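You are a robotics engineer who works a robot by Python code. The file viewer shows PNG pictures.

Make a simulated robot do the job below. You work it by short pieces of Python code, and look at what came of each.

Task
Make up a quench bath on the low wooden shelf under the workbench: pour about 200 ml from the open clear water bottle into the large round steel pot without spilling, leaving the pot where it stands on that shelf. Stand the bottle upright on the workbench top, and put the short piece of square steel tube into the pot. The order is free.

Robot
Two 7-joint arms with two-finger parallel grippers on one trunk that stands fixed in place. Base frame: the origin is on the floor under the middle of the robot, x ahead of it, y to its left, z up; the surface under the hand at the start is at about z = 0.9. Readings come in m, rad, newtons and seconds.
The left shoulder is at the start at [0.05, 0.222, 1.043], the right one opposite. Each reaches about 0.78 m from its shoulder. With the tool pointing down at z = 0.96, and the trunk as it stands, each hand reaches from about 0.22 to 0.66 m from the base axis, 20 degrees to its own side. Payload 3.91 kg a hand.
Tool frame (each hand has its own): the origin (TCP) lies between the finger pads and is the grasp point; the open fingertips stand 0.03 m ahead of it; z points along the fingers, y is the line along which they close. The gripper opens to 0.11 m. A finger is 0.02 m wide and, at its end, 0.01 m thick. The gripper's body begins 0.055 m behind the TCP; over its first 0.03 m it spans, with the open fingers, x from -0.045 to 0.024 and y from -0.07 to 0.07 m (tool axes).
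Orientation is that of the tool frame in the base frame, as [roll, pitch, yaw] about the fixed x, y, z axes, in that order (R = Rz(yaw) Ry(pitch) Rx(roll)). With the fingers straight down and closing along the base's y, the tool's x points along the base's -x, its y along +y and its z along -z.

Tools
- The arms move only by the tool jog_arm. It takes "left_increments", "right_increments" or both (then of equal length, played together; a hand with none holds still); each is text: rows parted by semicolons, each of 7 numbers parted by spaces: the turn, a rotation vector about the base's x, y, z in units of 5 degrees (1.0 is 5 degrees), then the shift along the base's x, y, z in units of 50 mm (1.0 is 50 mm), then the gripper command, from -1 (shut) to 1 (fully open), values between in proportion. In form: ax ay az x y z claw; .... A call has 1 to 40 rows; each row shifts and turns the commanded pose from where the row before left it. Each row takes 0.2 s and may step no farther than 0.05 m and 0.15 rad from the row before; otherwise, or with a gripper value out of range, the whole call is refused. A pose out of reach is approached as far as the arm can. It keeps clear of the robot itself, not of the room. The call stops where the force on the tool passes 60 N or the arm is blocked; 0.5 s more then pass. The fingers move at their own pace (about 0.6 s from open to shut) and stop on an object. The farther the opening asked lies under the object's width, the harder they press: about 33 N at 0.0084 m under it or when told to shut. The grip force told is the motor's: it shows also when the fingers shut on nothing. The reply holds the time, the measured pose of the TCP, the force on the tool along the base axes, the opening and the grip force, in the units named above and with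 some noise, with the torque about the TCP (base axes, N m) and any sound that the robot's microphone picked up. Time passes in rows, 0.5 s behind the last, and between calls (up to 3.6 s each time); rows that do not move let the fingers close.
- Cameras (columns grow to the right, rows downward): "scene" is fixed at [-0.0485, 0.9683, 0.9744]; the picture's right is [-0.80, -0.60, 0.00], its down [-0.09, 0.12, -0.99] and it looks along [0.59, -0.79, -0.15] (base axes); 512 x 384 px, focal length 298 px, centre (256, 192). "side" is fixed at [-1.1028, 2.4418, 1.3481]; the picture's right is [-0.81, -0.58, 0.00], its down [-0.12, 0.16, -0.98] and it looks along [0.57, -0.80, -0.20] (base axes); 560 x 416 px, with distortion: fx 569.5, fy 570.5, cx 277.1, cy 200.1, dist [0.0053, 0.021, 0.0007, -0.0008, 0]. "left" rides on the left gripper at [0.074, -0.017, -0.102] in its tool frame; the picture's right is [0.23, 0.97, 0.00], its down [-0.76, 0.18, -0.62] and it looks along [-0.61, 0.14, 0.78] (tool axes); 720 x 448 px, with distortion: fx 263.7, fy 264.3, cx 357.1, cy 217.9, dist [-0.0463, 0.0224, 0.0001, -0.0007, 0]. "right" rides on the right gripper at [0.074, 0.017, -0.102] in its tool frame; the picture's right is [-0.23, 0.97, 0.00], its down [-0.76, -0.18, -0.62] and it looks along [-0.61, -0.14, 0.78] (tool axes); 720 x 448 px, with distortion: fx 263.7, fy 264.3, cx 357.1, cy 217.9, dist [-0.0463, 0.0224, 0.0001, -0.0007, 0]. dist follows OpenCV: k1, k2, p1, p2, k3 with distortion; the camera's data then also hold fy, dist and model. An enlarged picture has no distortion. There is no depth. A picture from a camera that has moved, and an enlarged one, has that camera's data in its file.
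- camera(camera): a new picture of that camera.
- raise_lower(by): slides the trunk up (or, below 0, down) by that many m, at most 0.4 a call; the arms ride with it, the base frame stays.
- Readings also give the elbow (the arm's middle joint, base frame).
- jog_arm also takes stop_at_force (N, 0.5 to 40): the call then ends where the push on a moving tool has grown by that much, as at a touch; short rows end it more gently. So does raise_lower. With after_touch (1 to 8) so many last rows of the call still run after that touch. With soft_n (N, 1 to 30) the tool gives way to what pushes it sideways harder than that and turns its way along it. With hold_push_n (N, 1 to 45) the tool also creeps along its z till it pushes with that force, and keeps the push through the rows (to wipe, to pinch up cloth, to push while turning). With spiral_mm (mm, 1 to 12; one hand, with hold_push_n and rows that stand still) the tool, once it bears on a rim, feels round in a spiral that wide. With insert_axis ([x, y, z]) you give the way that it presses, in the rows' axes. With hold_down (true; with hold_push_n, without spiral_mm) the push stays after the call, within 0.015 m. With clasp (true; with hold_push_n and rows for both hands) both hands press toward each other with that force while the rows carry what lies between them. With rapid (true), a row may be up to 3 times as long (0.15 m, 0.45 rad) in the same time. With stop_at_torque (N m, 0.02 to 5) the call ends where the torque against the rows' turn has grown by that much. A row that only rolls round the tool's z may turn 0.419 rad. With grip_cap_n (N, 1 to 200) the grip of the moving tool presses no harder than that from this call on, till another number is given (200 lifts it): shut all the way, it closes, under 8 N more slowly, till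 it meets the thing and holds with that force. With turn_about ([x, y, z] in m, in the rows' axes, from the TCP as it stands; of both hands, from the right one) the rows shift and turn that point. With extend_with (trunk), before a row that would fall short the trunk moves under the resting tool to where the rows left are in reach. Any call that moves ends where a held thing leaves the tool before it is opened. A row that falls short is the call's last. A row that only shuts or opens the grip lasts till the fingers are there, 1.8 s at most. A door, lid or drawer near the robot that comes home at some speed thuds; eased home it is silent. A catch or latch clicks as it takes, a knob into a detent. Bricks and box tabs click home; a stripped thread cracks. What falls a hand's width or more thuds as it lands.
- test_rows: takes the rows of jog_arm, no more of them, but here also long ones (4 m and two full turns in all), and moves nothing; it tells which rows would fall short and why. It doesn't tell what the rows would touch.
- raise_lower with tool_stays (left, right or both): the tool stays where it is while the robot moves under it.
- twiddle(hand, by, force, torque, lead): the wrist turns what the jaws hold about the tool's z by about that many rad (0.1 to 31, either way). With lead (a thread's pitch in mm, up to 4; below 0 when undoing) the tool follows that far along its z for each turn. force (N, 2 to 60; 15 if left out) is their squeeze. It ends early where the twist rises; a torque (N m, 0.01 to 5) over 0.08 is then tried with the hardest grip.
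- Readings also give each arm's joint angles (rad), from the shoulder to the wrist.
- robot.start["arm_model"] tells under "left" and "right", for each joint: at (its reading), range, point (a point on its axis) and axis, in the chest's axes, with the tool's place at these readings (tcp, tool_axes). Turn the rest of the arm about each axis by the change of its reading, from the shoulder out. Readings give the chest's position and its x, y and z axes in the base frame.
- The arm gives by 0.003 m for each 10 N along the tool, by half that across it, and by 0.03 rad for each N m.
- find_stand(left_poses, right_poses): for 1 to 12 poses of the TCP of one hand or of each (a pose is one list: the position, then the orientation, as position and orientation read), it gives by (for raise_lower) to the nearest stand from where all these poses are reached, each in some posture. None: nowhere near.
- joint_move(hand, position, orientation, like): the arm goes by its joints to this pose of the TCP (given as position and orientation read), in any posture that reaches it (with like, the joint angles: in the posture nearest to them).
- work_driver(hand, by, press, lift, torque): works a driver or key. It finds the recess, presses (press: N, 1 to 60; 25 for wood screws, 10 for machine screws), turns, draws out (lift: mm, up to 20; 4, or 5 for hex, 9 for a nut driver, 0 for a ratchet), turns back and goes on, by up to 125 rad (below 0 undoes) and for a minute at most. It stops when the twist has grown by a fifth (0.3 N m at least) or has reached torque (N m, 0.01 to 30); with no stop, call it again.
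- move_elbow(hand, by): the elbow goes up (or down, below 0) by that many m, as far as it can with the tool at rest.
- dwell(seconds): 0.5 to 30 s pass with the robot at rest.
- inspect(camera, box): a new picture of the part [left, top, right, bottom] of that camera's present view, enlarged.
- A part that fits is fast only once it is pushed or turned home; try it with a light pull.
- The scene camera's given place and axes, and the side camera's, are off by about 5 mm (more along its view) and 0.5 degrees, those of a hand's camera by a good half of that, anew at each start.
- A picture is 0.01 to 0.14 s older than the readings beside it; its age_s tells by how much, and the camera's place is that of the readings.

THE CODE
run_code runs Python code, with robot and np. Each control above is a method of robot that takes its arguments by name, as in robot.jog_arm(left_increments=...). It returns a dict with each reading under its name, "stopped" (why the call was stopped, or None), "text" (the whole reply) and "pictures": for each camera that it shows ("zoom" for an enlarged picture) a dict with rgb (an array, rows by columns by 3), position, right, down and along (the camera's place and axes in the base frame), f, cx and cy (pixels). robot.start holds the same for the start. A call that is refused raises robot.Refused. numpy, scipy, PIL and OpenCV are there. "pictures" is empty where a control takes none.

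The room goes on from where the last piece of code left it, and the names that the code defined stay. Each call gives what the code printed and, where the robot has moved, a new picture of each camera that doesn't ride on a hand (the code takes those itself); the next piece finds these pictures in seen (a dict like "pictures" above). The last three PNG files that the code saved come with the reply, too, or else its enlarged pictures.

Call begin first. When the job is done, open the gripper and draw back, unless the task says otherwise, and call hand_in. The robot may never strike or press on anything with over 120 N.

Request:
begin()

```text
The code runs in /workdir/runs/start0.
t: 0.0
left_position: [0.4074, 0.3244, 1.2233]
left_orientation: [3.141, 0.003, -3.139]
left_force: [-0.4, -0.3, -0.8]
left_torque: [-0.01, -0.01, -0.02]
left_finger_gap: 0.1099
left_gripper_force: 0.0
left_joint angles: [-0.37, 2.56, 0.719, 1.075, 2.379, -2.011, 0.25]
left_elbow: [0.1569, 0.3722, 1.2755]
right_position: [0.4815, -0.0965, 1.1467]
right_orientation: [3.138, 0.001, -3.141]
right_force: [-0.3, -0.4, -0.5]
right_torque: [0.01, 0.0, 0.04]
right_finger_gap: 0.1099
right_gripper_force: 0.1
right_joint angles: [2.161, 0.241, -1.552, 0.976, -1.157, 2.011, -2.309]
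right_elbow: [0.293, -0.2732, 1.2077]
trunk travel left (down, up): [-0.285, 0.197]
chest position: [-0.0003, -0.0003, 1.043]
chest axes: [[1.0, 0.0, 0.0], [0.0, 1.0, 0.0], [0.0, 0.0, 1.0]]
at 0 s; pictures: scene, side
```

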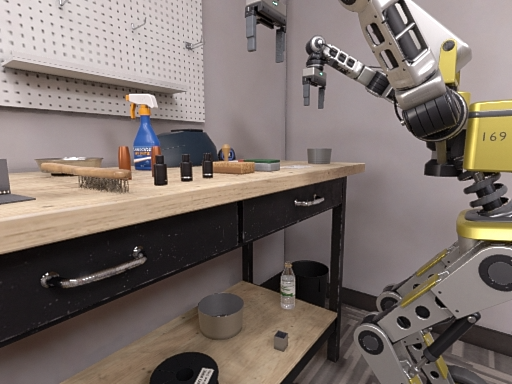

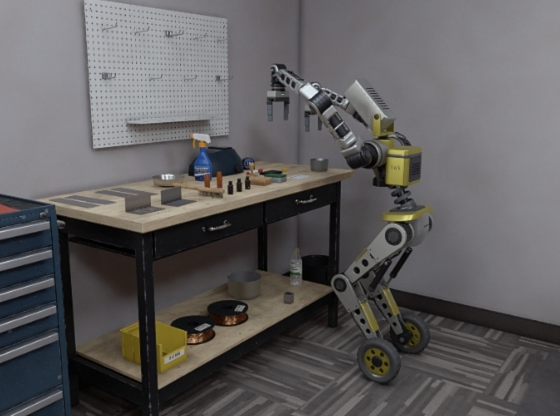

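```python
from PIL import Image
import json
def save(p, name):
    Image.fromarray(np.asarray(p['rgb']).astype(np.uint8)).save(name)
print({k:v for k,v in robot.start.items() if k not in ('pictures','text')})
print(robot.start['pictures'].keys())
for k,p in robot.start['pictures'].items():
    print(k,{a:b for a,b in p.items() if a!='rgb'})
r=robot.inspect(camera='scene',box=[180,240,350,370]); save(r['pictures']['zoom'],'a.png'); Z1=r['pictures']['zoom']
print({a:b for a,b in Z1.items() if a!='rgb'}, Z1['rgb'].shape)
r=robot.camera(camera='left'); save(r['pictures']['left'],'b.png'); L0=r['pictures']['left']
r=robot.camera(camera='right'); save(r['pictures']['right'],'c.png'); R0=r['pictures']['right']
print({a:b for a,b in R0.items() if a!='rgb'})
```

```text
{'stopped': None, 't': 0.0, 'left_position': [0.4074, 0.3244, 1.2233], 'left_orientation': [3.141, 0.003, -3.139], 'left_force': [-0.4, -0.3, -0.8], 'left_torque': [-0.01, -0.01, -0.02], 'left_finger_gap': 0.1099, 'left_gripper_force': 0.0, 'left_joint angles': [-0.37, 2.56, 0.719, 1.075, 2.379, -2.011, 0.25], 'left_elbow': [0.1569, 0.3722, 1.2755], 'right_position': [0.4815, -0.0965, 1.1467], 'right_orientation': [3.138, 0.001, -3.141], 'right_force': [-0.3, -0.4, -0.5], 'right_torque': [0.01, 0.0, 0.04], 'right_finger_gap': 0.1099, 'right_gripper_force': 0.1, 'right_joint angles': [2.161, 0.241, -1.552, 0.976, -1.157, 2.011, -2.309], 'right_elbow': [0.293, -0.2732, 1.2077], 'trunk travel left (down, up)': [-0.285, 0.197], 'chest position': [-0.0003, -0.0003, 1.043], 'chest axes': [[1.0, 0.0, 0.0], [0.0, 1.0, 0.0], [0.0, 0.0, 1.0]], 'arm_model': {'left': {'at': [-0.37071, 2.55987, 0.71908, 1.07425, 2.37958, -2.0101, 0.24958], 'range': [[-1.15192, 2.96706], [-0.40143, 2.56563], [-2.56563, 2.56563], [0.03491, 2.51327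], [-2.86234, 2.86234], [-2.00713, 2.00713], [-3.00197, 3.00197]], 'point': [[0.05, 0.1578, 0.0], [0.05, 0.2222, 0.0], [0.077, 0.2713, 0.0695], [0.1567, 0.3747, 0.2331], [0.2349, 0.3692, 0.2856], [0.4064, 0.3257, 0.3694], [0.4066, 0.3256, 0.3144]], 'axis': [[0.0, -1.0, 0.0], [0.9321, 0.0, -0.3622], [-0.3027, -0.5494, -0.7788], [0.4642, 0.6287, -0.6239], [-0.8761, 0.2222, -0.4279], [-0.2458, -0.9693, 0.0], [-0.0029, 0.0007, 1.0]], 'slides': [False, False, False, False, False, False, False], 'tcp': [0.407, 0.3255, 0.1794], 'tool_axes': [[-1.0, -0.0012, -0.0029], [-0.0012, 1.0, -0.0007], [0.0029, -0.0007, -1.0]]}, 'right': {'at': [2.16002, 0.24138, -1.55125, 0.97512, -1.15768, 2.00992, -2.30837], 'range': [[-1.15192, 2.96706], [-0.40143, 2.56563], [-2.56563, 2.56563], [0.03491, 2.51327], [-2.86234, 2.86234], [-2.00713, 2.00713], [-3.00197, 3.00197]], 'point': [[0.05, -0.1578, 0.0], [0.05, -0.2222, 0.0], [0.1221, -0.2436, 0.0482], [0.294, -0.274, 0.1636], [0.3613, -0.2271, 0.2101], [0.4805, -0.096, 0.2936], [0.4805, -0.0959, 0.2386]], 'axis': [[0.0, -1.0, 0.0], [0.5558, 0.0, -0.8313], [0.8072, -0.239, 0.5397], [-0.5595, -0.019, 0.8286], [0.6084, 0.6695, 0.4262], [-0.7401, 0.6725, 0.0001], [0.0007, 0.0009, -1.0]], 'slides': [False, False, False, False, False, False, False], 'tcp': [0.4806, -0.0958, 0.1036], 'tool_axes': [[-1.0, 0.0001, -0.0007], [0.0001, 1.0, 0.0009], [0.0007, 0.0009, -1.0]]}}}
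dict_keys(['scene', 'right', 'left', 'side'])
scene {'position': array([-0.0485,  0.9683,  0.9744]), 'right': array([-0.8002, -0.5998,  0.    ]), 'down': array([-0.0899,  0.12  , -0.9887]), 'along': array([ 0.593 , -0.7911, -0.1499]), 'f': 298.2, 'cx': 256.0, 'cy': 192.0, 'age_s': 0.121}
right {'position': array([ 0.4077, -0.0783,  1.2488]), 'right': array([2.267e-01, 9.739e-01, 1.000e-04]), 'down': array([ 0.7617, -0.1774,  0.6232]), 'along': array([ 0.607 , -0.1411, -0.7821]), 'f': 263.7, 'cx': 357.1, 'cy': 217.9, 'fy': 264.3, 'dist': array([-0.0463,  0.0224,  0.0001, -0.0007,  0.    ]), 'model': 'radial', 'age_s': 0.104}
left {'position': array([0.3339, 0.3079, 1.3253]), 'right': array([-0.2289,  0.9735, -0.001 ]), 'down': array([0.7593, 0.1792, 0.6257]), 'along': array([ 0.6092,  0.1424, -0.7801]), 'f': 263.7, 'cx': 357.1, 'cy': 217.9, 'fy': 264.3, 'dist': array([-0.0463,  0.0224,  0.0001, -0.0007,  0.    ]), 'model': 'radial', 'age_s': 0.108}
side {'position': array([-1.1028,  2.4418,  1.3481]), 'right': array([-0.8117, -0.5841,  0.    ]), 'down': array([-0.1171,  0.1628, -0.9797]), 'along': array([ 0.5722, -0.7952, -0.2005]), 'f': 569.5, 'cx': 277.1, 'cy': 200.1, 'fy': 570.5, 'dist': array([ 0.0053,  0.021 ,  0.0007, -0.0008,  0.    ]), 'model': 'radial', 'age_s': 0.105}
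{'position': array([-0.0485,  0.9683,  0.9744]), 'right': array([-0.8002, -0.5998,  0.    ]), 'down': array([-0.0899,  0.12  , -0.9887]), 'along': array([ 0.593 , -0.7911, -0.1499]), 'f': 880.9, 'cx': 229.4, 'cy': -141.8, 'age_s': 0.121} (384, 512, 3)
{'position': array([ 0.4077, -0.0783,  1.2488]), 'right': array([2.267e-01, 9.739e-01, 1.000e-04]), 'down': array([ 0.7617, -0.1774,  0.6232]), 'along': array([ 0.607 , -0.1411, -0.7821]), 'f': 263.7, 'cx': 357.1, 'cy': 217.9, 'fy': 264.3, 'dist': array([-0.0463,  0.0224,  0.0001, -0.0007,  0.    ]), 'model': 'radial', 'age_s': 0.104}
at 0 s; pictures: a.png, b.png, c.png
```

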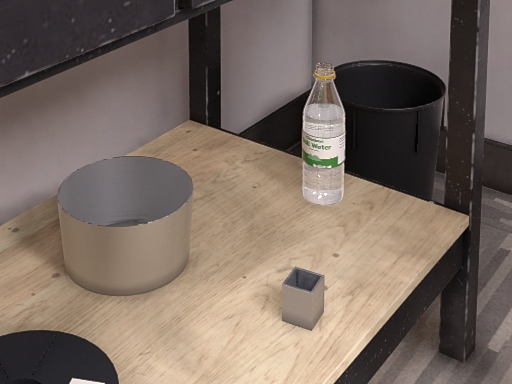

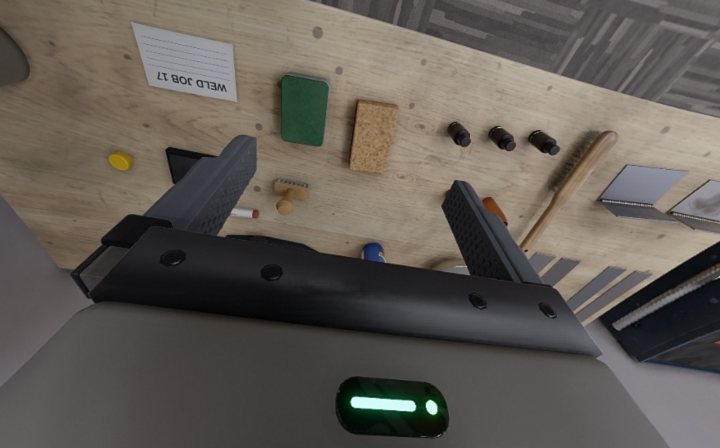

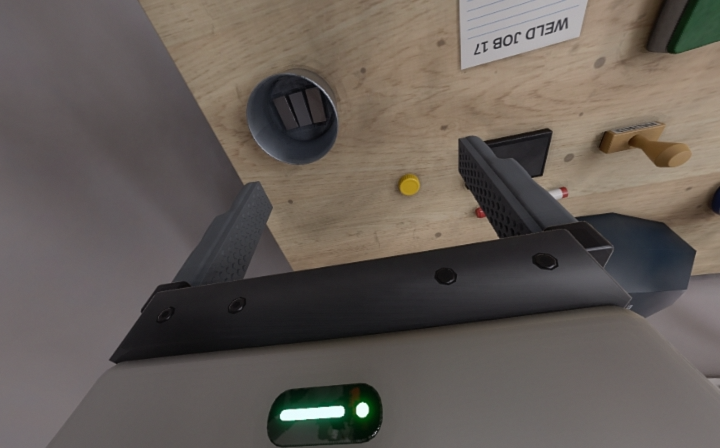

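```python
r=robot.inspect(camera='side',box=[210,230,350,335]); save(r['pictures']['zoom'],'a.png'); Z2=r['pictures']['zoom']
print({a:b for a,b in Z2.items() if a!='rgb'}, Z2['rgb'].shape)
r=robot.inspect(camera='scene',box=[248,255,328,315]); save(r['pictures']['zoom'],'b.png'); Z3=r['pictures']['zoom']
print({a:b for a,b in Z3.items() if a!='rgb'})
r=robot.inspect(camera='side',box=[220,140,420,290]); save(r['pictures']['zoom'],'c.png'); Z4=r['pictures']['zoom']
print({a:b for a,b in Z4.items() if a!='rgb'})
```

```text
{'position': array([-1.1028,  2.4418,  1.3481]), 'right': array([-0.8117, -0.5841,  0.    ]), 'down': array([-0.1171,  0.1628, -0.9797]), 'along': array([ 0.5722, -0.7952, -0.2005]), 'f': 2249.5, 'cx': 268.4, 'cy': -118.0, 'age_s': 0.105} (414, 560, 3)
{'position': array([-0.0485,  0.9683,  0.9744]), 'right': array([-0.8002, -0.5998,  0.    ]), 'down': array([-0.0899,  0.12  , -0.9887]), 'along': array([ 0.593 , -0.7911, -0.1499]), 'f': 1908.7, 'cx': 51.2, 'cy': -403.2, 'age_s': 0.121}
{'position': array([-1.1028,  2.4418,  1.3481]), 'right': array([-0.8117, -0.5841,  0.    ]), 'down': array([-0.1171,  0.1628, -0.9797]), 'along': array([ 0.5722, -0.7952, -0.2005]), 'f': 1573.2, 'cx': 161.4, 'cy': 165.8, 'age_s': 0.105}
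at 0 s; pictures: a.png, b.png, c.png
```

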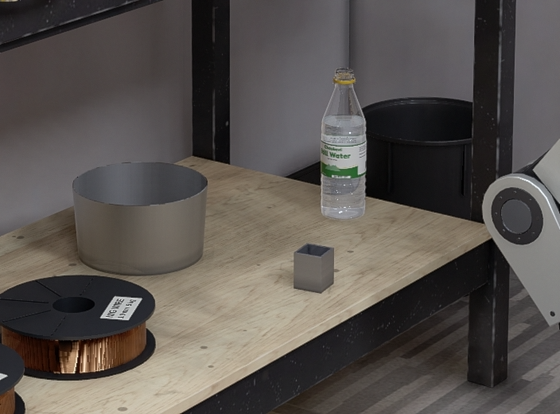

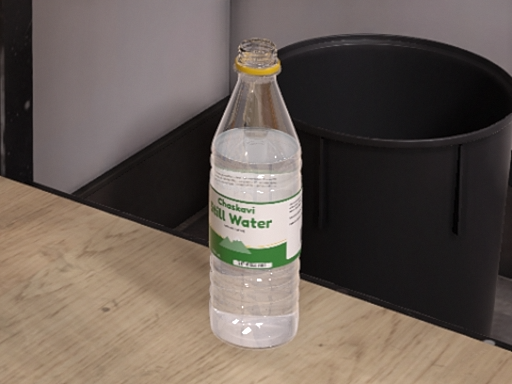

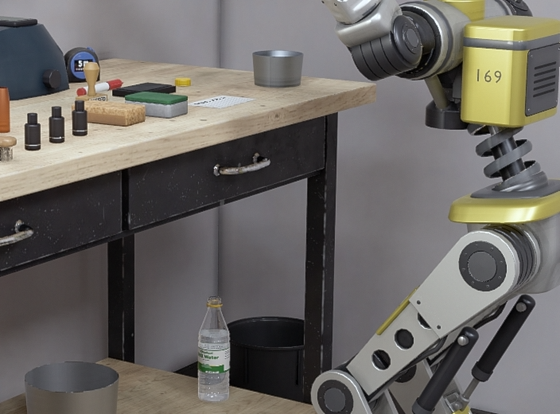

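```python
import cv2
from scipy.spatial.transform import Rotation as Rot
np.set_printoptions(precision=4,suppress=True,linewidth=160)
def ray(p,u,v):
    fx=p['f']; fy=p.get('fy',fx)
    if 'dist' in p:
        K=np.array([[fx,0,p['cx']],[0,fy,p['cy']],[0,0,1.]])
        x,y=cv2.undistortPointsIter(np.array([[[u,v]]],float),K,np.array(p['dist'],float),None,None,(3,100,1e-9))[0,0]
    else:
        x=(u-p['cx'])/fx; y=(v-p['cy'])/fy
    d=x*np.array(p['right'])+y*np.array(p['down'])+np.array(p['along'])
    return np.array(p['position']),d/np.linalg.norm(d)
def proj(p,X):
    X=np.atleast_2d(X)-np.array(p['position'])
    z=X@np.array(p['along']); x=X@np.array(p['right'])/z; y=X@np.array(p['down'])/z
    if 'dist' in p:
        k1,k2,p1,p2,k3=p['dist']; r2=x*x+y*y; s=1+k1*r2+k2*r2*r2+k3*r2**3
        x,y=x*s+2*p1*x*y+p2*(r2+2*x*x), y*s+p1*(r2+2*y*y)+2*p2*x*y
    return np.stack([p['cx']+p['f']*x,p['cy']+p.get('fy',p['f'])*y],1)
def onz(p,u,v,z):
    o,d=ray(p,u,v); return o+d*(z-o[2])/d[2]
def tri(*obs):
    A=np.zeros((3,3)); b=np.zeros(3); rs=[]
    for p,u,v in obs:
        o,d=ray(p,u,v); M=np.eye(3)-np.outer(d,d); A+=M; b+=M@o; rs.append((o,M))
    X=np.linalg.solve(A,b)
    return X,[round(float(np.linalg.norm(M@(X-o))),4) for o,M in rs]
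print('bottle top',tri((Z1,324.5,66),(Z2,344.5,71)))
print('bottle bot',tri((Z1,323,196),(Z2,343,212)))
print('pot rim c',tri((Z1,125.5,190),(Z2,140,183)))
print('tube top',tri((Z1,303.5,280),(Z2,314,250)))
print('shelf back corner',tri((Z1,190,121),(Z2,192,156)))
print('shelf front corner',tri((Z1,469,216),(Z2,492,236)))
S=robot.start['pictures']['scene']; SD=robot.start['pictures']['side']
print('cup',tri((R0,292,118),(Z4,278,54)), tri((R0,292,118),(S,319,149)))
print('cap',tri((R0,409,185),(Z4,183,79)),tri((R0,409,185),(L0,120,160)))
for nm,(u,v) in dict(corner=(375,84),e1=(0,183),e2=(200,122),cb=(375,101)).items(): print(nm,onz(Z4,u,v,0.9))
print(onz(L0,330,3,.9),onz(L0,715,118,.9),onz(R0,140,3,.9),onz(R0,290,268,.9))
```

```text
bottle top (array([ 0.652 , -0.2056,  0.4219]), [0.012, 0.012])
bottle bot (array([ 0.6433, -0.1921,  0.2077]), [0.0114, 0.0114])
pot rim c (array([0.811 , 0.0861, 0.2919]), [0.0044, 0.0044])
tube top (array([0.5117, 0.0766, 0.2591]), [0.0098, 0.0098])
shelf back corner (array([ 1.0605, -0.3619,  0.1612]), [0.0077, 0.0077])
shelf front corner (array([ 0.4285, -0.2668,  0.2038]), [0.0193, 0.0193])
cup (array([ 0.4895, -0.1694,  0.9462]), [0.0052, 0.0052]) (array([ 0.4806, -0.1658,  0.9654]), [0.0007, 0.0007])
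cap (array([ 0.6356, -0.0479,  0.8987]), [0.0012, 0.0012]) (array([ 0.6267, -0.0495,  0.9106]), [0.0001, 0.0001])
corner [ 0.2996 -0.2037  0.9   ]
e1 [0.2851 0.8856 0.9   ]
e2 [0.3343 0.336  0.9   ]
cb [ 0.2034 -0.0239  0.9   ]
[0.3346 0.2725 0.9   ] [0.3373 0.8934 0.9   ] [ 0.3499 -0.296   0.9   ] [ 0.7726 -0.301   0.9   ]
at 0 s; pictures: none, as the robot has not moved
```

```python
from scipy.optimize import least_squares
AM=robot.start['arm_model']
def fk(hand,q,chest=(0,0,1.043)):
    m=AM[hand]; R=np.eye(3); t=np.zeros(3); pts=[]
    for i in range(7):
        p=np.array(m['point'][i]); a=np.array(m['axis'][i]); a=a/np.linalg.norm(a)
        pts.append(R@p+t)
        th=q[i]-m['at'][i]
        K=np.array([[0,-a[2],a[1]],[a[2],0,-a[0]],[-a[1],a[0],0]])
        Ri=np.eye(3)+np.sin(th)*K+(1-np.cos(th))*K@K
        t=R@(p-Ri@p)+t; R=R@Ri
    tcp=R@np.array(m['tcp'])+t; Rt=R@np.array(m['tool_axes']).T
    c=np.array(chest)
    return tcp+c,Rt,np.array(pts)+c
for h in ('left','right'):
    p,R,pts=fk(h,np.zeros(7)); print(h,p,'\n',R,'\n',pts)
    print(fk(h,robot.start[h+'_joint angles'])[:2])
r=robot.inspect(camera='scene',box=[200,140,512,384]); save(r['pictures']['zoom'],'a.png'); Z5=r['pictures']['zoom']
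r=robot.inspect(camera='side',box=[270,200,480,390]); save(r['pictures']['zoom'],'b.png'); Z6=r['pictures']['zoom']
r=robot.inspect(camera='side',box=[240,50,440,220]); save(r['pictures']['zoom'],'c.png'); Z7=r['pictures']['zoom']
```

```text
left [0.0502 0.2221 0.2674] 
 [[-1.     -0.      0.0003]
 [-0.      1.      0.0001]
 [-0.0003  0.0002 -1.    ]] 
 [[0.05   0.1578 1.043 ]
 [0.05   0.2222 1.043 ]
 [0.05   0.2221 0.9537]
 [0.0701 0.2222 0.7454]
 [0.05   0.2222 0.6532]
 [0.0501 0.2222 0.4574]
 [0.0502 0.2221 0.4024]]
(array([0.4067, 0.3255, 1.2225]), array([[-1.    , -0.0014,  0.0024],
       [-0.0014,  1.    ,  0.0005],
       [-0.0024,  0.0005, -1.    ]]))
right [ 0.0501 -0.2222  0.2673] 
 [[-1.      0.      0.0001]
 [ 0.      1.      0.0001]
 [-0.0001  0.0001 -1.    ]] 
 [[ 0.05   -0.1578  1.043 ]
 [ 0.05   -0.2222  1.043 ]
 [ 0.05   -0.2222  0.9537]
 [ 0.07   -0.2222  0.7454]
 [ 0.0501 -0.2222  0.6532]
 [ 0.0501 -0.2221  0.4573]
 [ 0.0501 -0.2222  0.4023]]
(array([ 0.4802, -0.0957,  1.1468]), array([[-1.    , -0.0015,  0.0003],
       [-0.0015,  1.    , -0.0008],
       [-0.0003, -0.0008, -1.    ]]))
at 0 s; pictures: a.png, b.png, c.png
```

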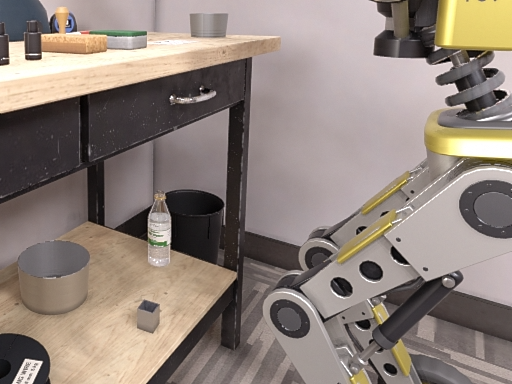

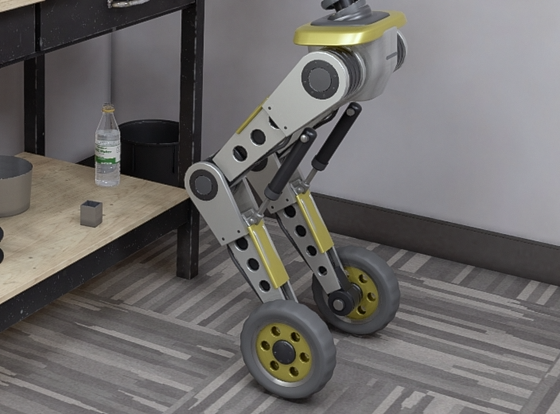

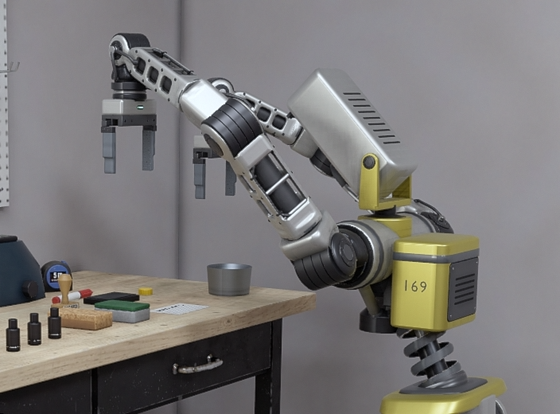

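```python
def onx(p,u,v,x):
    o,d=ray(p,u,v); return o+d*(x-o[0])/d[0]
def ony(p,u,v,y):
    o,d=ray(p,u,v); return o+d*(y-o[1])/d[1]
print('foot',onz(Z1,463,362,0),onz(Z2,492,387,0),onz(Z5,234,349,0),onz(Z6,190,279,0))
for x in (0.37,0.39,0.41,0.43):
    print(x,'shelf front',onx(Z1,469,216,x),onx(Z1,335,383,x),onx(Z2,492,236,x),onx(Z2,185,405,x))
    print('   apron bottom',onx(Z5,243,101,x),onx(Z5,0,200,x), 'handle',onx(Z5,195,100,x-0.035))
for z in (0.2,0.22,0.24,0.26,0.28):
    print(z,'bottle',onz(Z1,323,196,z),onz(Z2,343,212,z),'tube',onz(Z1,302,317,z),onz(Z2,314,286,z),'pot',onz(Z1,127,264,z),onz(Z2,141,255,z))
print('knee',ony(Z5,288,318,0.17),ony(Z6,203,185,0.17),tri((Z5,288,318),(Z6,203,185)))
print('hip',tri((Z5,495,208),(Z6,320,79)))
```

```text
foot [ 0.4002 -0.2325  0.    ] [ 0.3889 -0.1769  0.    ] [ 0.4012 -0.2381  0.    ] [ 0.3898 -0.1796  0.    ]
0.37 shelf front [ 0.37   -0.1501  0.2933] [0.37   0.2214 0.2772] [ 0.37   -0.1348  0.2439] [0.37   0.5576 0.2512]
   apron bottom [ 0.37   -0.1413  0.7538] [0.37   0.6244 0.7537] handle [0.335  0.1926 0.8115]
0.39 shelf front [ 0.39   -0.2035  0.2607] [0.39   0.1857 0.2438] [ 0.39   -0.1698  0.229 ] [0.39   0.532  0.2364]
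   apron bottom [ 0.39   -0.1943  0.7432] [0.39   0.608  0.7432] handle [0.355  0.1521 0.803 ]
0.41 shelf front [ 0.41   -0.257   0.2281] [0.41   0.15   0.2105] [ 0.41   -0.2047  0.214 ] [0.41   0.5065 0.2215]
   apron bottom [ 0.41   -0.2473  0.7327] [0.41   0.5916 0.7326] handle [0.375  0.1117 0.7945]
0.43 shelf front [ 0.43   -0.3104  0.1956] [0.43   0.1144 0.1772] [ 0.43   -0.2397  0.199 ] [0.43   0.4809 0.2066]
   apron bottom [ 0.43   -0.3004  0.7221] [0.43   0.5751 0.7221] handle [0.395  0.0712 0.786 ]
0.2 bottle [ 0.6446 -0.2156  0.2   ] [ 0.6586 -0.1954  0.2   ] tube [0.5109 0.0621 0.2   ] [0.528  0.0697 0.2   ] pot [0.7761 0.1162 0.2   ] [0.7912 0.1164 0.2   ]
0.22 bottle [ 0.6267 -0.1851  0.22  ] [ 0.6279 -0.1495  0.22  ] tube [0.4964 0.0855 0.22  ] [0.4996 0.111  0.22  ] pot [0.7548 0.1382 0.22  ] [0.7582 0.1569 0.22  ]
0.24 bottle [ 0.6088 -0.1545  0.24  ] [ 0.5972 -0.1035  0.24  ] tube [0.482  0.1089 0.24  ] [0.4712 0.1523 0.24  ] pot [0.7335 0.1602 0.24  ] [0.7252 0.1974 0.24  ]
0.26 bottle [ 0.5909 -0.1239  0.26  ] [ 0.5666 -0.0576  0.26  ] tube [0.4675 0.1323 0.26  ] [0.4428 0.1936 0.26  ] pot [0.7122 0.1822 0.26  ] [0.6922 0.2379 0.26  ]
0.28 bottle [ 0.573  -0.0933  0.28  ] [ 0.5359 -0.0117  0.28  ] tube [0.4531 0.1557 0.28  ] [0.4143 0.2349 0.28  ] pot [0.6909 0.2042 0.28  ] [0.6592 0.2784 0.28  ]
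knee [0.1535 0.17   0.4357] [0.1633 0.17   0.407 ] (array([0.1682, 0.1434, 0.406 ]), [0.0116, 0.0116])
hip (array([-0.1044,  0.1751,  0.7004]), [0.0101, 0.0101])
at 0 s; pictures: none, as the robot has not moved
```

```python
import time
print('wall',onz(Z6,558,290,0),onz(Z6,330,237,0))
BOX={'top':([0.33,-0.305,0.85],[1.1,1.35,0.905]),
     'apron':([0.385,-0.28,0.725],[1.06,1.3,0.86]),
     'handleR':([0.345,0.0,0.77],[0.40,0.24,0.83]),
     'handleL':([0.345,0.6,0.77],[0.40,0.9,0.83]),
     'leg':([0.385,-0.29,0],[0.455,-0.19,0.86]),
     'shelf':([0.385,-0.28,0.15],[1.06,1.3,0.235]),
     'stuff':([0.42,-0.25,0.9],[1.0,1.0,0.99])}
def boxd(P,b):
    lo,hi=np.array(b[0]),np.array(b[1])
    d=np.maximum(np.maximum(lo-P,P-hi),0); ins=np.minimum(np.max(np.maximum(lo-P,P-hi),axis=1),0)
    return np.linalg.norm(d,axis=1)+ins
def tool_spheres(gap=0.11):
    L=[]
    for s in (-1,1):
        for z in (0.022,0.005,-0.015,-0.035): L.append((0,s*(gap/2+0.007),z,0.012))
    for y in (-0.05,-0.025,0,0.025,0.05):
        L.append((-0.025,y,-0.075,0.026)); L.append((0.004,y,-0.075,0.026))
    L+= [(0,0,-0.115,0.05),(0.074,0.0,-0.11,0.035),(0.04,0,-0.115,0.035)]
    return np.array(L)
def spheres(hand,q,cz,gap=0.11):
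    p,R,pts=fk(hand,q,(0,0,cz))
    P=[];r=[];n=[]
    for s in np.linspace(0,1,7): P.append(pts[1]+(pts[3]-pts[1])*s); r.append(0.06); n.append('upper')
    for s in np.linspace(0.15,1,7): P.append(pts[3]+(pts[5]-pts[3])*s); r.append(0.05); n.append('fore')
    T=tool_spheres(gap)
    for t in T: P.append(p+R@t[:3]); r.append(t[3]); n.append('tool')
    return np.array(P),np.array(r),n
def clear(hand,q,cz,gap=0.11,boxes=None):
    P,r,n=spheres(hand,q,cz,gap); best=(9,None,None)
    for k,b in (boxes or BOX).items():
        d=boxd(P,b)-r; i=np.argmin(d)
        if d[i]<best[0]: best=(round(float(d[i]),3),k,n[i])
    return best
def pathclear(hand,q0,q1,cz,n=20,gap=0.11):
    return min(clear(hand,np.array(q0)+(np.array(q1)-np.array(q0))*s,cz,gap) for s in np.linspace(0,1,n))
def rpy(R): return Rot.from_matrix(R).as_euler('xyz')
def Rm(o): return Rot.from_euler('xyz',o).as_matrix()
def ik(hand,p,R,cz,q0,w=0.02,margin=0.03,qref=None):
    rg=np.array(AM[hand]['range']); lo=rg[:,0]+margin; hi=rg[:,1]-margin
    q0=np.clip(q0,lo+1e-4,hi-1e-4); qref=q0 if qref is None else np.array(qref)
    def f(q,w):
        pp,RR,_=fk(hand,q,(0,0,cz))
        return np.r_[(pp-p)*10,Rot.from_matrix(RR@R.T).as_rotvec()*2,w*(q-qref)]
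    s=least_squares(f,q0,bounds=(lo,hi),args=(w,))
    e=f(s.x,w)
    return s.x,np.linalg.norm(e[:3])/10,np.linalg.norm(e[3:6])/2
def toolR(yaw,pitch,roll=0):
    # z forward, yaw left, pitch down (deg); roll 0 = camera on top
    B=np.array([[0,0,1],[0,-1,0],[1,0,0.]])
    return Rot.from_euler('ZYX',[yaw,pitch,roll],degrees=True).as_matrix()@B
print(toolR(0,0),np.linalg.det(toolR(0,0)))
rng=np.random.default_rng(0)
def iks(hand,p,R,cz,n=30,gap=0.11,show=True):
    rg=np.array(AM[hand]['range']); out=[]
    for i in range(n):
        q0=rng.uniform(rg[:,0],rg[:,1]); q0[0]=rng.uniform(-0.5,1.5); q0[1]=rng.uniform(-0.2,1); q0[2]=rng.uniform(-1.5,1.5)
        q,ep,er=ik(hand,np.array(p),R,cz,q0,w=0.003)
        if ep<0.002 and er<0.02:
            out.append((clear(hand,q,cz,gap),q,fk(hand,q,(0,0,cz))[2][3]))
    out.sort(key=lambda a:-a[0][0])
    if show:
        for o in out[:8]: print(o[0],o[1].round(2),o[2].round(2))
    return out
print('R'); o=iks('right',[0.45,-0.10,0.45],toolR(0,20),0.758,n=14)
print('L'); o=iks('left',[0.48,0.25,0.45],toolR(-10,25),0.758,n=14)
```

```text
wall [-0.3989 -0.6656  0.    ] [ 0.2129 -0.652   0.    ]
[[ 0.  0.  1.]
 [ 0. -1.  0.]
 [ 1.  0.  0.]] 1.0
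R
(0.014, 'leg', 'tool') [-0.13  0.12 -0.53  2.    2.44  0.81  0.77] [ 0.03 -0.25  0.46]
(0.014, 'leg', 'tool') [ 0.84  0.62 -1.68  2.   -0.45 -1.44 -1.4 ] [ 0.24 -0.38  0.59]
(0.014, 'leg', 'tool') [-0.26 -0.17 -0.31  2.   -0.6  -0.61 -2.77] [-0.01 -0.17  0.47]
(0.014, 'leg', 'tool') [ 1.05  0.57 -1.93  2.   -0.35 -1.51 -1.23] [ 0.27 -0.37  0.62]
(0.014, 'leg', 'tool') [ 0.21  0.48 -0.97  2.   -0.66 -1.13 -1.9 ] [ 0.12 -0.34  0.49]
(0.014, 'leg', 'tool') [ 0.94  0.6  -1.8   2.   -0.41 -1.47 -1.32] [ 0.25 -0.37  0.6 ]
(0.014, 'leg', 'tool') [ 0.27  0.51 -1.03  2.    2.49  1.17  1.29] [ 0.13 -0.35  0.5 ]
L
(0.126, 'apron', 'tool') [ 0.02 -0.37  0.5   2.   -2.64  1.03 -0.93] [0.07 0.12 0.48]
(0.126, 'apron', 'tool') [ 0.81  1.14 -1.52  2.    2.74  0.73  1.74] [0.15 0.48 0.66]
(0.126, 'apron', 'tool') [ 0.08  0.92 -0.59  2.   -0.12 -0.61 -2.1 ] [0.08 0.45 0.57]
(0.126, 'apron', 'tool') [ 0.3   1.05 -0.9   2.   -0.26 -0.64 -1.78] [0.11 0.47 0.61]
(0.126, 'apron', 'tool') [-0.14  0.21  0.06  2.    0.42 -0.74  2.94] [0.03 0.28 0.47]
(0.126, 'apron', 'tool') [-0.14  0.41 -0.08  2.   -2.83  0.66  0.1 ] [0.03 0.34 0.48]
(0.126, 'apron', 'tool') [ 0.41  1.09 -1.04  2.    2.83  0.66  1.47] [0.12 0.48 0.62]
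(0.126, 'apron', 'tool') [ 0.02 -0.37  0.5   2.   -2.64  1.03 -0.93] [0.07 0.12 0.48]
at 0 s; pictures: none, as the robot has not moved
```

```python
BOX['wall']=([-2,-2,0],[2,-0.64,3])
def bodyboxes(cz):
    hipz=cz-0.343
    kx=0.165+(1.043-cz)*0.45; kz=0.41-(1.043-cz)*0.4
    B={'chest':([-0.25,-0.13,cz-0.2],[0.10,0.13,cz+0.42]),
       'hip':([-0.25,-0.2,hipz-0.1],[0.02,0.2,hipz+0.12])}
    for i,s in enumerate(np.linspace(0,1,6)):
        c=np.array([-0.104+(kx+0.104)*s,0,hipz+(kz-hipz)*s])
        B['th%d'%i]=(c-[0.06,0.2,0.06],c+[0.06,0.2,0.06])
    return B
def clear2(hand,q,cz,gap=0.11,extra=None):
    P,r,n=spheres(hand,q,cz,gap); be=9;bb=9
    for k,b in BOX.items(): be=min(be,np.min(boxd(P,b)-r))
    for k,b in bodyboxes(cz).items(): bb=min(bb,np.min(boxd(P[2:],b)-r[2:]))
    return be,bb
def segok(hand,a,b,cz,me,mb):
    n=max(2,int(np.abs(b-a).max()/0.06)+1)
    for s in np.linspace(0,1,n):
        e,bb=clear2(hand,a+(b-a)*s,cz)
        if e<me or bb<mb: return False
    return True
def plan(hand,qa,qb,cz,me=0.05,mb=0.01,tries=400):
    qa=np.array(qa);qb=np.array(qb)
    if segok(hand,qa,qb,cz,me,mb): return [qa,qb]
    rg=np.array(AM[hand]['range']); best=None
    for i in range(tries):
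        m=(qa+qb)/2+rng.normal(0,0.7,7)*[1,1,1,1,.5,.8,.1]; m=np.clip(m,rg[:,0]+.05,rg[:,1]-.05)
        c=np.linalg.norm(m-qa)+np.linalg.norm(m-qb)
        if best is not None and c>=best[0]: continue
        e,bb=clear2(hand,m,cz)
        if e<me or bb<mb: continue
        if segok(hand,qa,m,cz,me,mb) and segok(hand,m,qb,cz,me,mb): best=(c,m)
    return None if best is None else [qa,best[1],qb]
def showpath(hand,path,cz,n=5):
    for a,b in zip(path[:-1],path[1:]):
        for s in np.linspace(0,1,n):
            q=a+(b-a)*s; p,R,pts=fk(hand,q,(0,0,cz)); print(q.round(2),'tcp',p.round(2),'el',pts[3].round(2),'z',R[:,2].round(2),np.round(clear2(hand,q,cz),3))
qR0=np.array(robot.start['right_joint angles']); qL0=np.array(robot.start['left_joint angles'])
qRg,ep,er=ik('right',np.array([0.24,-0.36,0.64]),toolR(15,50),1.043,np.array([-0.5,0.4,-0.3,1.8,-0.5,-0.8,-2.2]))
print(qRg,ep,er,clear2('right',qRg,1.043),clear2('right',qRg,0.758))
qLg,ep,er=ik('left',np.array([0.24,0.38,0.64]),toolR(-15,50),1.043,np.array([-0.5,0.4,0.3,1.8,2.5,0.8,1.0]))
print(qLg,ep,er,clear2('left',qLg,1.043),clear2('left',qLg,0.758))
print(clear2('right',qR0,1.043),clear2('left',qL0,1.043))
t=time.time()
pR=plan('right',qR0,qRg,1.043,me=0.04); print(time.time()-t)
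if pR: showpath('right',pR,1.043)
pL=plan('left',qL0,qLg,1.043)
if pL: showpath('left',pL,1.043)
```

```text
[-1.1219  0.879   0.2649  2.1396  0.5776 -0.3425 -2.972 ] 0.0009633315336606914 0.00325740879758133 (np.float64(0.10684970532054372), np.float64(0.1097231248243154)) (np.float64(0.12523062552705383), np.float64(0.08403461080610537))
[-1.1219  1.1401  0.1023  2.0499  2.8323  0.2491  1.2268] 0.020785405373020795 0.03766982820173241 (np.float64(0.10045954850801095), np.float64(0.12263334764281997)) (np.float64(0.12535441806763234), np.float64(0.09764097867524853))
(np.float64(0.12270723201413804), np.float64(0.05381445487011016)) (np.float64(0.198896348750566), np.float64(0.08302257773679211))
1.7404673099517822
at 0 s; pictures: none, as the robot has not moved
```

```python
def rrt(hand,qa,qb,cz,me=0.05,mb=0.01,iters=1500,lo=None,hi=None):
    qa=np.array(qa,float);qb=np.array(qb,float)
    if segok(hand,qa,qb,cz,me,mb): return [qa,qb]
    rg=np.array(AM[hand]['range'])
    lo=np.maximum(np.minimum(qa,qb)-[.8,.9,.9,1.2,.8,1.0,.1],rg[:,0]+.06); hi=np.minimum(np.maximum(qa,qb)+[.8,.9,.9,1.2,.8,1.0,.1],rg[:,1]-.06)
    Ta=[(qa,-1)];Tb=[(qb,-1)]; sw=False
    def ext(T,q):
        i=int(np.argmin([np.linalg.norm(n[0]-q) for n in T])); d=q-T[i][0]; L=np.linalg.norm(d)
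        qn=q if L<0.5 else T[i][0]+d/L*0.5
        if segok(hand,T[i][0],qn,cz,me,mb): T.append((qn,i)); return 2 if L<0.5 else 1
        return 0
    for it in range(iters):
        if ext(Ta,rng.uniform(lo,hi)):
            while True:
                s=ext(Tb,Ta[-1][0])
                if s!=1: break
            if s==2:
                def tr(T):
                    i=len(T)-1;o=[]
                    while i>=0: o.append(T[i][0]); i=T[i][1]
                    return o
                P=tr(Ta)[::-1]+tr(Tb)[1:]
                if sw: P=P[::-1]
                for k in range(150):
                    if len(P)<3: break
                    i,j=sorted(rng.choice(len(P)-1,2,replace=False))
                    a=P[i]+(P[i+1]-P[i])*rng.random(); b=P[j]+(P[j+1]-P[j])*rng.random()
                    if segok(hand,a,b,cz,me,mb): P=P[:i+1]+[a,b]+P[j+1:]
                    if k%10==9:
                        i=0
                        while i<len(P)-2:
                            if segok(hand,P[i],P[i+2],cz,me,mb): P.pop(i+1)
                            else: i+=1
                return P
        Ta,Tb=Tb,Ta; sw=not sw
qRg,ep,er=ik('right',np.array([0.25,-0.36,0.54]),toolR(15,40),1.043,np.array([-0.5,0.5,-0.5,1.8,-0.5,-0.8,-2.2]))
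print(qRg,ep,er,clear2('right',qRg,1.043),clear2('right',qRg,0.758))
qLg,ep,er=ik('left',np.array([0.25,0.38,0.54]),toolR(-15,40),1.043,np.array([-0.5,0.5,-0.5,1.8,2.5,0.8,1.0]))
print(qLg,ep,er,clear2('left',qLg,1.043),clear2('left',qLg,0.758))
t=time.time()
pR=rrt('right',qR0,qRg,1.043,me=0.055,mb=0.02); print(time.time()-t)
if pR: showpath('right',pR,1.043,4)
pL=rrt('left',qL0,qLg,1.043,me=0.07,mb=0.03);print(time.time()-t)
if pL: showpath('left',pL,1.043,4)
```

```text
[-0.7694  0.7307 -0.0792  1.6663 -0.4223  0.0845 -2.1699] 1.8301700810153063e-05 0.00017471209068416766 (np.float64(0.12287603824629549), np.float64(0.09803415825167233)) (np.float64(0.12287603824629549), np.float64(0.08373802042110519))
[-0.7727  0.7445 -0.042   1.6236  2.6479 -0.1407  1.06  ] 1.983253701914189e-05 0.00019027305605079364 (np.float64(0.14489085049788), np.float64(0.09922143940738742)) (np.float64(0.09083613028958558), np.float64(0.09922143940738742))
1.8361337184906006
[ 2.16  0.24 -1.55  0.98 -1.16  2.01 -2.31] tcp [ 0.48 -0.1   1.15] el [ 0.29 -0.27  1.21] z [ 0. -0. -1.] [0.123 0.054]
[ 1.84  0.42 -1.26  1.03 -0.99  1.52 -2.29] tcp [ 0.53 -0.05  1.12] el [ 0.32 -0.32  1.12] z [ 0.01  0.7  -0.72] [0.062 0.072]
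[ 1.52  0.59 -0.96  1.08 -0.82  1.04 -2.26] tcp [ 0.61 -0.11  1.15] el [ 0.31 -0.37  1.04] z [ 0.3   0.95 -0.12] [0.084 0.087]
[ 1.2   0.76 -0.67  1.13 -0.65  0.55 -2.24] tcp [ 0.67 -0.29  1.15] el [ 0.26 -0.42  0.98] z [0.73 0.61 0.31] [0.078 0.099]
[ 1.2   0.76 -0.67  1.13 -0.65  0.55 -2.24] tcp [ 0.67 -0.29  1.15] el [ 0.26 -0.42  0.98] z [0.73 0.61 0.31] [0.078 0.099]
[ 1.13  0.78 -0.62  1.14 -0.63  0.48 -2.24] tcp [ 0.67 -0.31  1.13] el [ 0.26 -0.42  0.96] z [0.78 0.54 0.32] [0.077 0.1  ]
[ 1.06  0.8  -0.58  1.15 -0.6   0.42 -2.24] tcp [ 0.68 -0.34  1.1 ] el [ 0.25 -0.43  0.95] z [0.83 0.46 0.32] [0.073 0.101]
[ 0.99  0.81 -0.53  1.15 -0.57  0.35 -2.23] tcp [ 0.68 -0.37  1.08] el [ 0.24 -0.43  0.94] z [0.87 0.37 0.32] [0.075 0.102]
[ 0.99  0.81 -0.53  1.15 -0.57  0.35 -2.23] tcp [ 0.68 -0.37  1.08] el [ 0.24 -0.43  0.94] z [0.87 0.37 0.32] [0.075 0.102]
[ 0.88  0.82 -0.48  1.16 -0.55  0.29 -2.23] tcp [ 0.68 -0.39  1.04] el [ 0.22 -0.43  0.92] z [0.92 0.29 0.27] [0.076 0.103]
[ 0.77  0.82 -0.43  1.17 -0.52  0.24 -2.23] tcp [ 0.67 -0.42  0.99] el [ 0.21 -0.43  0.91] z [0.95 0.21 0.22] [0.068 0.103]
[ 0.67  0.83 -0.38  1.17 -0.49  0.18 -2.22] tcp [ 0.66 -0.44  0.94] el [ 0.19 -0.44  0.89] z [0.98 0.12 0.16] [0.069 0.104]
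[ 0.67  0.83 -0.38  1.17 -0.49  0.18 -2.22] tcp [ 0.66 -0.44  0.94] el [ 0.19 -0.44  0.89] z [0.98 0.12 0.16] [0.069 0.104]
[ 0.4   0.77 -0.33  1.18 -0.45  0.17 -2.22] tcp [ 0.62 -0.43  0.8 ] el [ 0.15 -0.43  0.85] z [ 0.99  0.11 -0.05] [0.081 0.1  ]
[ 0.13  0.72 -0.27  1.19 -0.42  0.16 -2.21] tcp [ 0.55 -0.43  0.66] el [ 0.1  -0.41  0.82] z [ 0.96  0.09 -0.27] [0.07  0.096]
[-0.14  0.66 -0.21  1.19 -0.39  0.15 -2.21] tcp [ 0.44 -0.42  0.55] el [ 0.04 -0.4   0.8 ] z [ 0.88  0.06 -0.47] [0.058 0.092]
[-0.14  0.66 -0.21  1.19 -0.39  0.15 -2.21] tcp [ 0.44 -0.42  0.55] el [ 0.04 -0.4   0.8 ] z [ 0.88  0.06 -0.47] [0.058 0.092]
[-0.21  0.65 -0.19  1.2  -0.38  0.15 -2.21] tcp [ 0.41 -0.42  0.53] el [ 0.02 -0.4   0.8 ] z [ 0.85  0.06 -0.52] [0.057 0.091]
[-0.28  0.64 -0.18  1.22 -0.37  0.15 -2.2 ] tcp [ 0.37 -0.42  0.51] el [ 0.   -0.4   0.81] z [ 0.83  0.05 -0.56] [0.055 0.09 ]
[-0.35  0.63 -0.16  1.23 -0.37  0.14 -2.2 ] tcp [ 0.34 -0.42  0.49] el [-0.01 -0.39  0.81] z [ 0.8   0.05 -0.6 ] [0.061 0.09 ]
[-0.35  0.63 -0.16  1.23 -0.37  0.14 -2.2 ] tcp [ 0.34 -0.42  0.49] el [-0.01 -0.39  0.81] z [ 0.8   0.05 -0.6 ] [0.061 0.09 ]
[-0.49  0.66 -0.14  1.37 -0.39  0.12 -2.19] tcp [ 0.31 -0.4   0.5 ] el [-0.04 -0.4   0.83] z [ 0.78  0.09 -0.62] [0.072 0.093]
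[-0.63  0.7  -0.11  1.52 -0.4   0.1  -2.18] tcp [ 0.28 -0.38  0.52] el [-0.07 -0.41  0.85] z [ 0.76  0.14 -0.63] [0.094 0.095]
[-0.77  0.73 -0.08  1.67 -0.42  0.08 -2.17] tcp [ 0.25 -0.36  0.54] el [-0.09 -0.42  0.87] z [ 0.74  0.2  -0.64] [0.123 0.098]
3.914796829223633
[-0.37  2.56  0.72  1.08  2.38 -2.01  0.25] tcp [0.41 0.33 1.22] el [0.16 0.37 1.28] z [ 0.  0. -1.] [0.199 0.083]
[-0.27  1.86  0.87  1.31  2.34 -1.29  0.39] tcp [0.45 0.44 1.22] el [0.09 0.5  1.14] z [ 0.71 -0.52 -0.48] [0.158 0.126]
[-0.17  1.16  1.02  1.55  2.29 -0.58  0.52] tcp [0.4  0.6  1.21] el [0.04 0.5  0.94] z [ 0.88 -0.11  0.46] [0.13  0.125]
[-0.07  0.46  1.17  1.78  2.25  0.14  0.66] tcp [0.22 0.74 1.02] el [0.04 0.37 0.78] z [0.32 0.8  0.51] [0.074 0.073]
[-0.07  0.46  1.17  1.78  2.25  0.14  0.66] tcp [0.22 0.74 1.02] el [0.04 0.37 0.78] z [0.32 0.8  0.51] [0.074 0.073]
[-0.07  0.39  1.17  1.79  2.24  0.21  0.67] tcp [0.21 0.74 0.99] el [0.04 0.35 0.77] z [0.26 0.87 0.43] [0.075 0.059]
[-0.08  0.32  1.18  1.8   2.23  0.28  0.69] tcp [0.19 0.74 0.95] el [0.04 0.33 0.77] z [0.19 0.92 0.34] [0.071 0.046]
[-0.08  0.25  1.19  1.8   2.22  0.35  0.7 ] tcp [0.17 0.74 0.91] el [0.03 0.31 0.76] z [0.13 0.96 0.25] [0.083 0.033]
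[-0.08  0.25  1.19  1.8   2.22  0.35  0.7 ] tcp [0.17 0.74 0.91] el [0.03 0.31 0.76] z [0.13 0.96 0.25] [0.083 0.033]
[-0.15  0.28  1.14  1.73  2.2   0.33  0.7 ] tcp [0.19 0.75 0.88] el [0.02 0.32 0.76] z [0.19 0.96 0.2 ] [0.07  0.036]
[-0.21  0.3   1.09  1.65  2.19  0.31  0.71] tcp [0.2  0.75 0.84] el [0.   0.33 0.77] z [0.25 0.96 0.14] [0.071 0.04 ]
[-0.27  0.32  1.04  1.58  2.17  0.3   0.71] tcp [0.2  0.76 0.81] el [-0.02  0.33  0.77] z [0.3  0.95 0.07] [0.079 0.045]
[-0.27  0.32  1.04  1.58  2.17  0.3   0.71] tcp [0.2  0.76 0.81] el [-0.02  0.33  0.77] z [0.3  0.95 0.07] [0.079 0.045]
[-0.34  0.36  0.96  1.53  2.18  0.26  0.73] tcp [0.22 0.75 0.78] el [-0.03  0.34  0.78] z [0.4  0.92 0.01] [0.072 0.053]
[-0.41  0.39  0.88  1.48  2.19  0.23  0.75] tcp [0.23 0.74 0.74] el [-0.05  0.35  0.79] z [ 0.47  0.88 -0.07] [0.083 0.061]
[-0.48  0.43  0.8   1.43  2.2   0.2   0.77] tcp [0.23 0.73 0.7 ] el [-0.06  0.36  0.8 ] z [ 0.53  0.83 -0.17] [0.089 0.069]
[-0.48  0.43  0.8   1.43  2.2   0.2   0.77] tcp [0.23 0.73 0.7 ] el [-0.06  0.36  0.8 ] z [ 0.53  0.83 -0.17] [0.089 0.069]
[-0.49  0.44  0.77  1.43  2.21  0.19  0.77] tcp [0.24 0.72 0.7 ] el [-0.06  0.36  0.8 ] z [ 0.56  0.81 -0.18] [0.084 0.071]
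[-0.5   0.45  0.75  1.43  2.22  0.18  0.78] tcp [0.24 0.71 0.69] el [-0.06  0.36  0.81] z [ 0.59  0.79 -0.2 ] [0.081 0.073]
[-0.51  0.46  0.72  1.43  2.24  0.17  0.79] tcp [0.25 0.7  0.69] el [-0.06  0.37  0.81] z [ 0.61  0.76 -0.22] [0.078 0.075]
[-0.51  0.46  0.72  1.43  2.24  0.17  0.79] tcp [0.25 0.7  0.69] el [-0.06  0.37  0.81] z [ 0.61  0.76 -0.22] [0.078 0.075]
[-0.54  0.48  0.65  1.45  2.27  0.14  0.82] tcp [0.27 0.68 0.68] el [-0.07  0.37  0.81] z [ 0.68  0.69 -0.25] [0.071 0.08 ]
[-0.56  0.51  0.58  1.47  2.31  0.11  0.84] tcp [0.29 0.65 0.66] el [-0.07  0.38  0.82] z [ 0.73  0.62 -0.29] [0.07  0.084]
[-0.58  0.54  0.51  1.48  2.35  0.08  0.86] tcp [0.3  0.63 0.65] el [-0.07  0.38  0.82] z [ 0.78  0.54 -0.33] [0.076 0.086]
[-0.58  0.54  0.51  1.48  2.35  0.08  0.86] tcp [0.3  0.63 0.65] el [-0.07  0.38  0.82] z [ 0.78  0.54 -0.33] [0.076 0.086]
[-0.65  0.61  0.33  1.53  2.45  0.01  0.93] tcp [0.31 0.55 0.61] el [-0.08  0.4   0.84] z [ 0.84  0.3  -0.45] [0.091 0.09 ]
[-0.71  0.67  0.14  1.58  2.55 -0.07  0.99] tcp [0.3  0.46 0.57] el [-0.09  0.41  0.86] z [ 0.83  0.04 -0.56] [0.109 0.095]
[-0.77  0.74 -0.04  1.62  2.65 -0.14  1.06] tcp [0.25 0.38 0.54] el [-0.09  0.42  0.87] z [ 0.74 -0.2  -0.64] [0.145 0.099]
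at 0 s; pictures: none, as the robot has not moved
```

```python
ST=dict(robot.start)
def upd(r):
    global ST
    for k,v in r.items():
        if k not in('pictures',): ST[k]=v
    return r
def Q(h): return np.array(ST[h+'_joint angles'])
def POS(h): return np.array(ST[h+'_position'])
def ORI(h): return Rm(ST[h+'_orientation'])
def CZ(): return ST['chest position'][2]
def brief(h):
    print(h,'t',ST['t'],'pos',POS(h),'z',ORI(h)[:,2].round(3),'x',ORI(h)[:,0].round(3),'F',ST[h+'_force'],'gap',ST[h+'_finger_gap'],'gf',ST[h+'_gripper_force'],'q',Q(h).round(2),'el',ST[h+'_elbow'],'cz',CZ(),'stopped',ST['stopped'])
def jm(h,q):
    p,R,_=fk(h,q,ST['chest position'])
    return upd(robot.joint_move(hand=h,position=[float(x) for x in p],orientation=[float(x) for x in rpy(R)],like=[float(x) for x in q]))
def runpath(h,path,step=0.6,verbose=True):
    for a,b in zip(path[:-1],path[1:]):
        n=int(np.ceil(np.abs(b-a).max()/step))
        for s in np.linspace(0,1,n+1)[1:]:
            q=a+(b-a)*s; r=jm(h,q)
            e=np.abs(Q(h)-q).max()
            if verbose: print('t',r['t'],'err',round(e,3),POS(h),r[h+'_force'],CZ(),r['stopped'])
            if r['stopped'] or e>0.25: print('HALT',r['text']); return False
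    return True
ok=runpath('left',pL[:2])
print(ST['text'])
```

```text
t 1.7 err 0.039 [0.4487 0.4053 1.2102] [-0.3, -0.8, 0.2] 1.0429 None
t 5.4 err 2.048 [0.4414 0.5104 1.2254] [0.5, -0.5, 0.7] 1.043 None
HALT t: 5.4
left_position: [0.4414, 0.5104, 1.2254]
left_orientation: [-1.544, 0.45, -2.015]
left_force: [0.5, -0.5, 0.7]
left_torque: [0.03, -0.03, 0.0]
left_finger_gap: 0.1099
left_gripper_force: 0.0
left_joint angles: [0.185, 2.361, -0.6, 1.436, 0.949, 0.99, 2.503]
left_elbow: [0.0257, 0.4408, 1.247]
right_position: [0.4815, -0.0965, 1.1467]
right_orientation: [3.138, 0.001, -3.141]
right_force: [-0.5, -0.4, 0.1]
right_torque: [0.0, 0.0, -0.01]
right_finger_gap: 0.1099
right_gripper_force: 0.1
right_joint angles: [2.161, 0.241, -1.552, 0.976, -1.157, 2.011, -2.309]
right_elbow: [0.293, -0.2732, 1.2077]
trunk travel left (down, up): [-0.285, 0.197]
chest position: [-0.0003, -0.0003, 1.043]
chest axes: [[1.0, 0.0, 0.0], [0.0, 1.0, 0.0001], [0.0, -0.0001, 1.0]]
t: 5.4
left_position: [0.4414, 0.5104, 1.2254]
left_orientation: [-1.544, 0.45, -2.015]
left_force: [0.5, -0.5, 0.7]
left_torque: [0.03, -0.03, 0.0]
left_finger_gap: 0.1099
left_gripper_force: 0.0
left_joint angles: [0.185, 2.361, -0.6, 1.436, 0.949, 0.99, 2.503]
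left_elbow: [0.0257, 0.4408, 1.247]
right_position: [0.4815, -0.0965, 1.1467]
right_orientation: [3.138, 0.001, -3.141]
right_force: [-0.5, -0.4, 0.1]
right_torque: [0.0, 0.0, -0.01]
right_finger_gap: 0.1099
right_gripper_force: 0.1
right_joint angles: [2.161, 0.241, -1.552, 0.976, -1.157, 2.011, -2.309]
right_elbow: [0.293, -0.2732, 1.2077]
trunk travel left (down, up): [-0.285, 0.197]
chest position: [-0.0003, -0.0003, 1.043]
chest axes: [[1.0, 0.0, 0.0], [0.0, 1.0, 0.0001], [0.0, -0.0001, 1.0]]
at 5 s; pictures: scene, side
```

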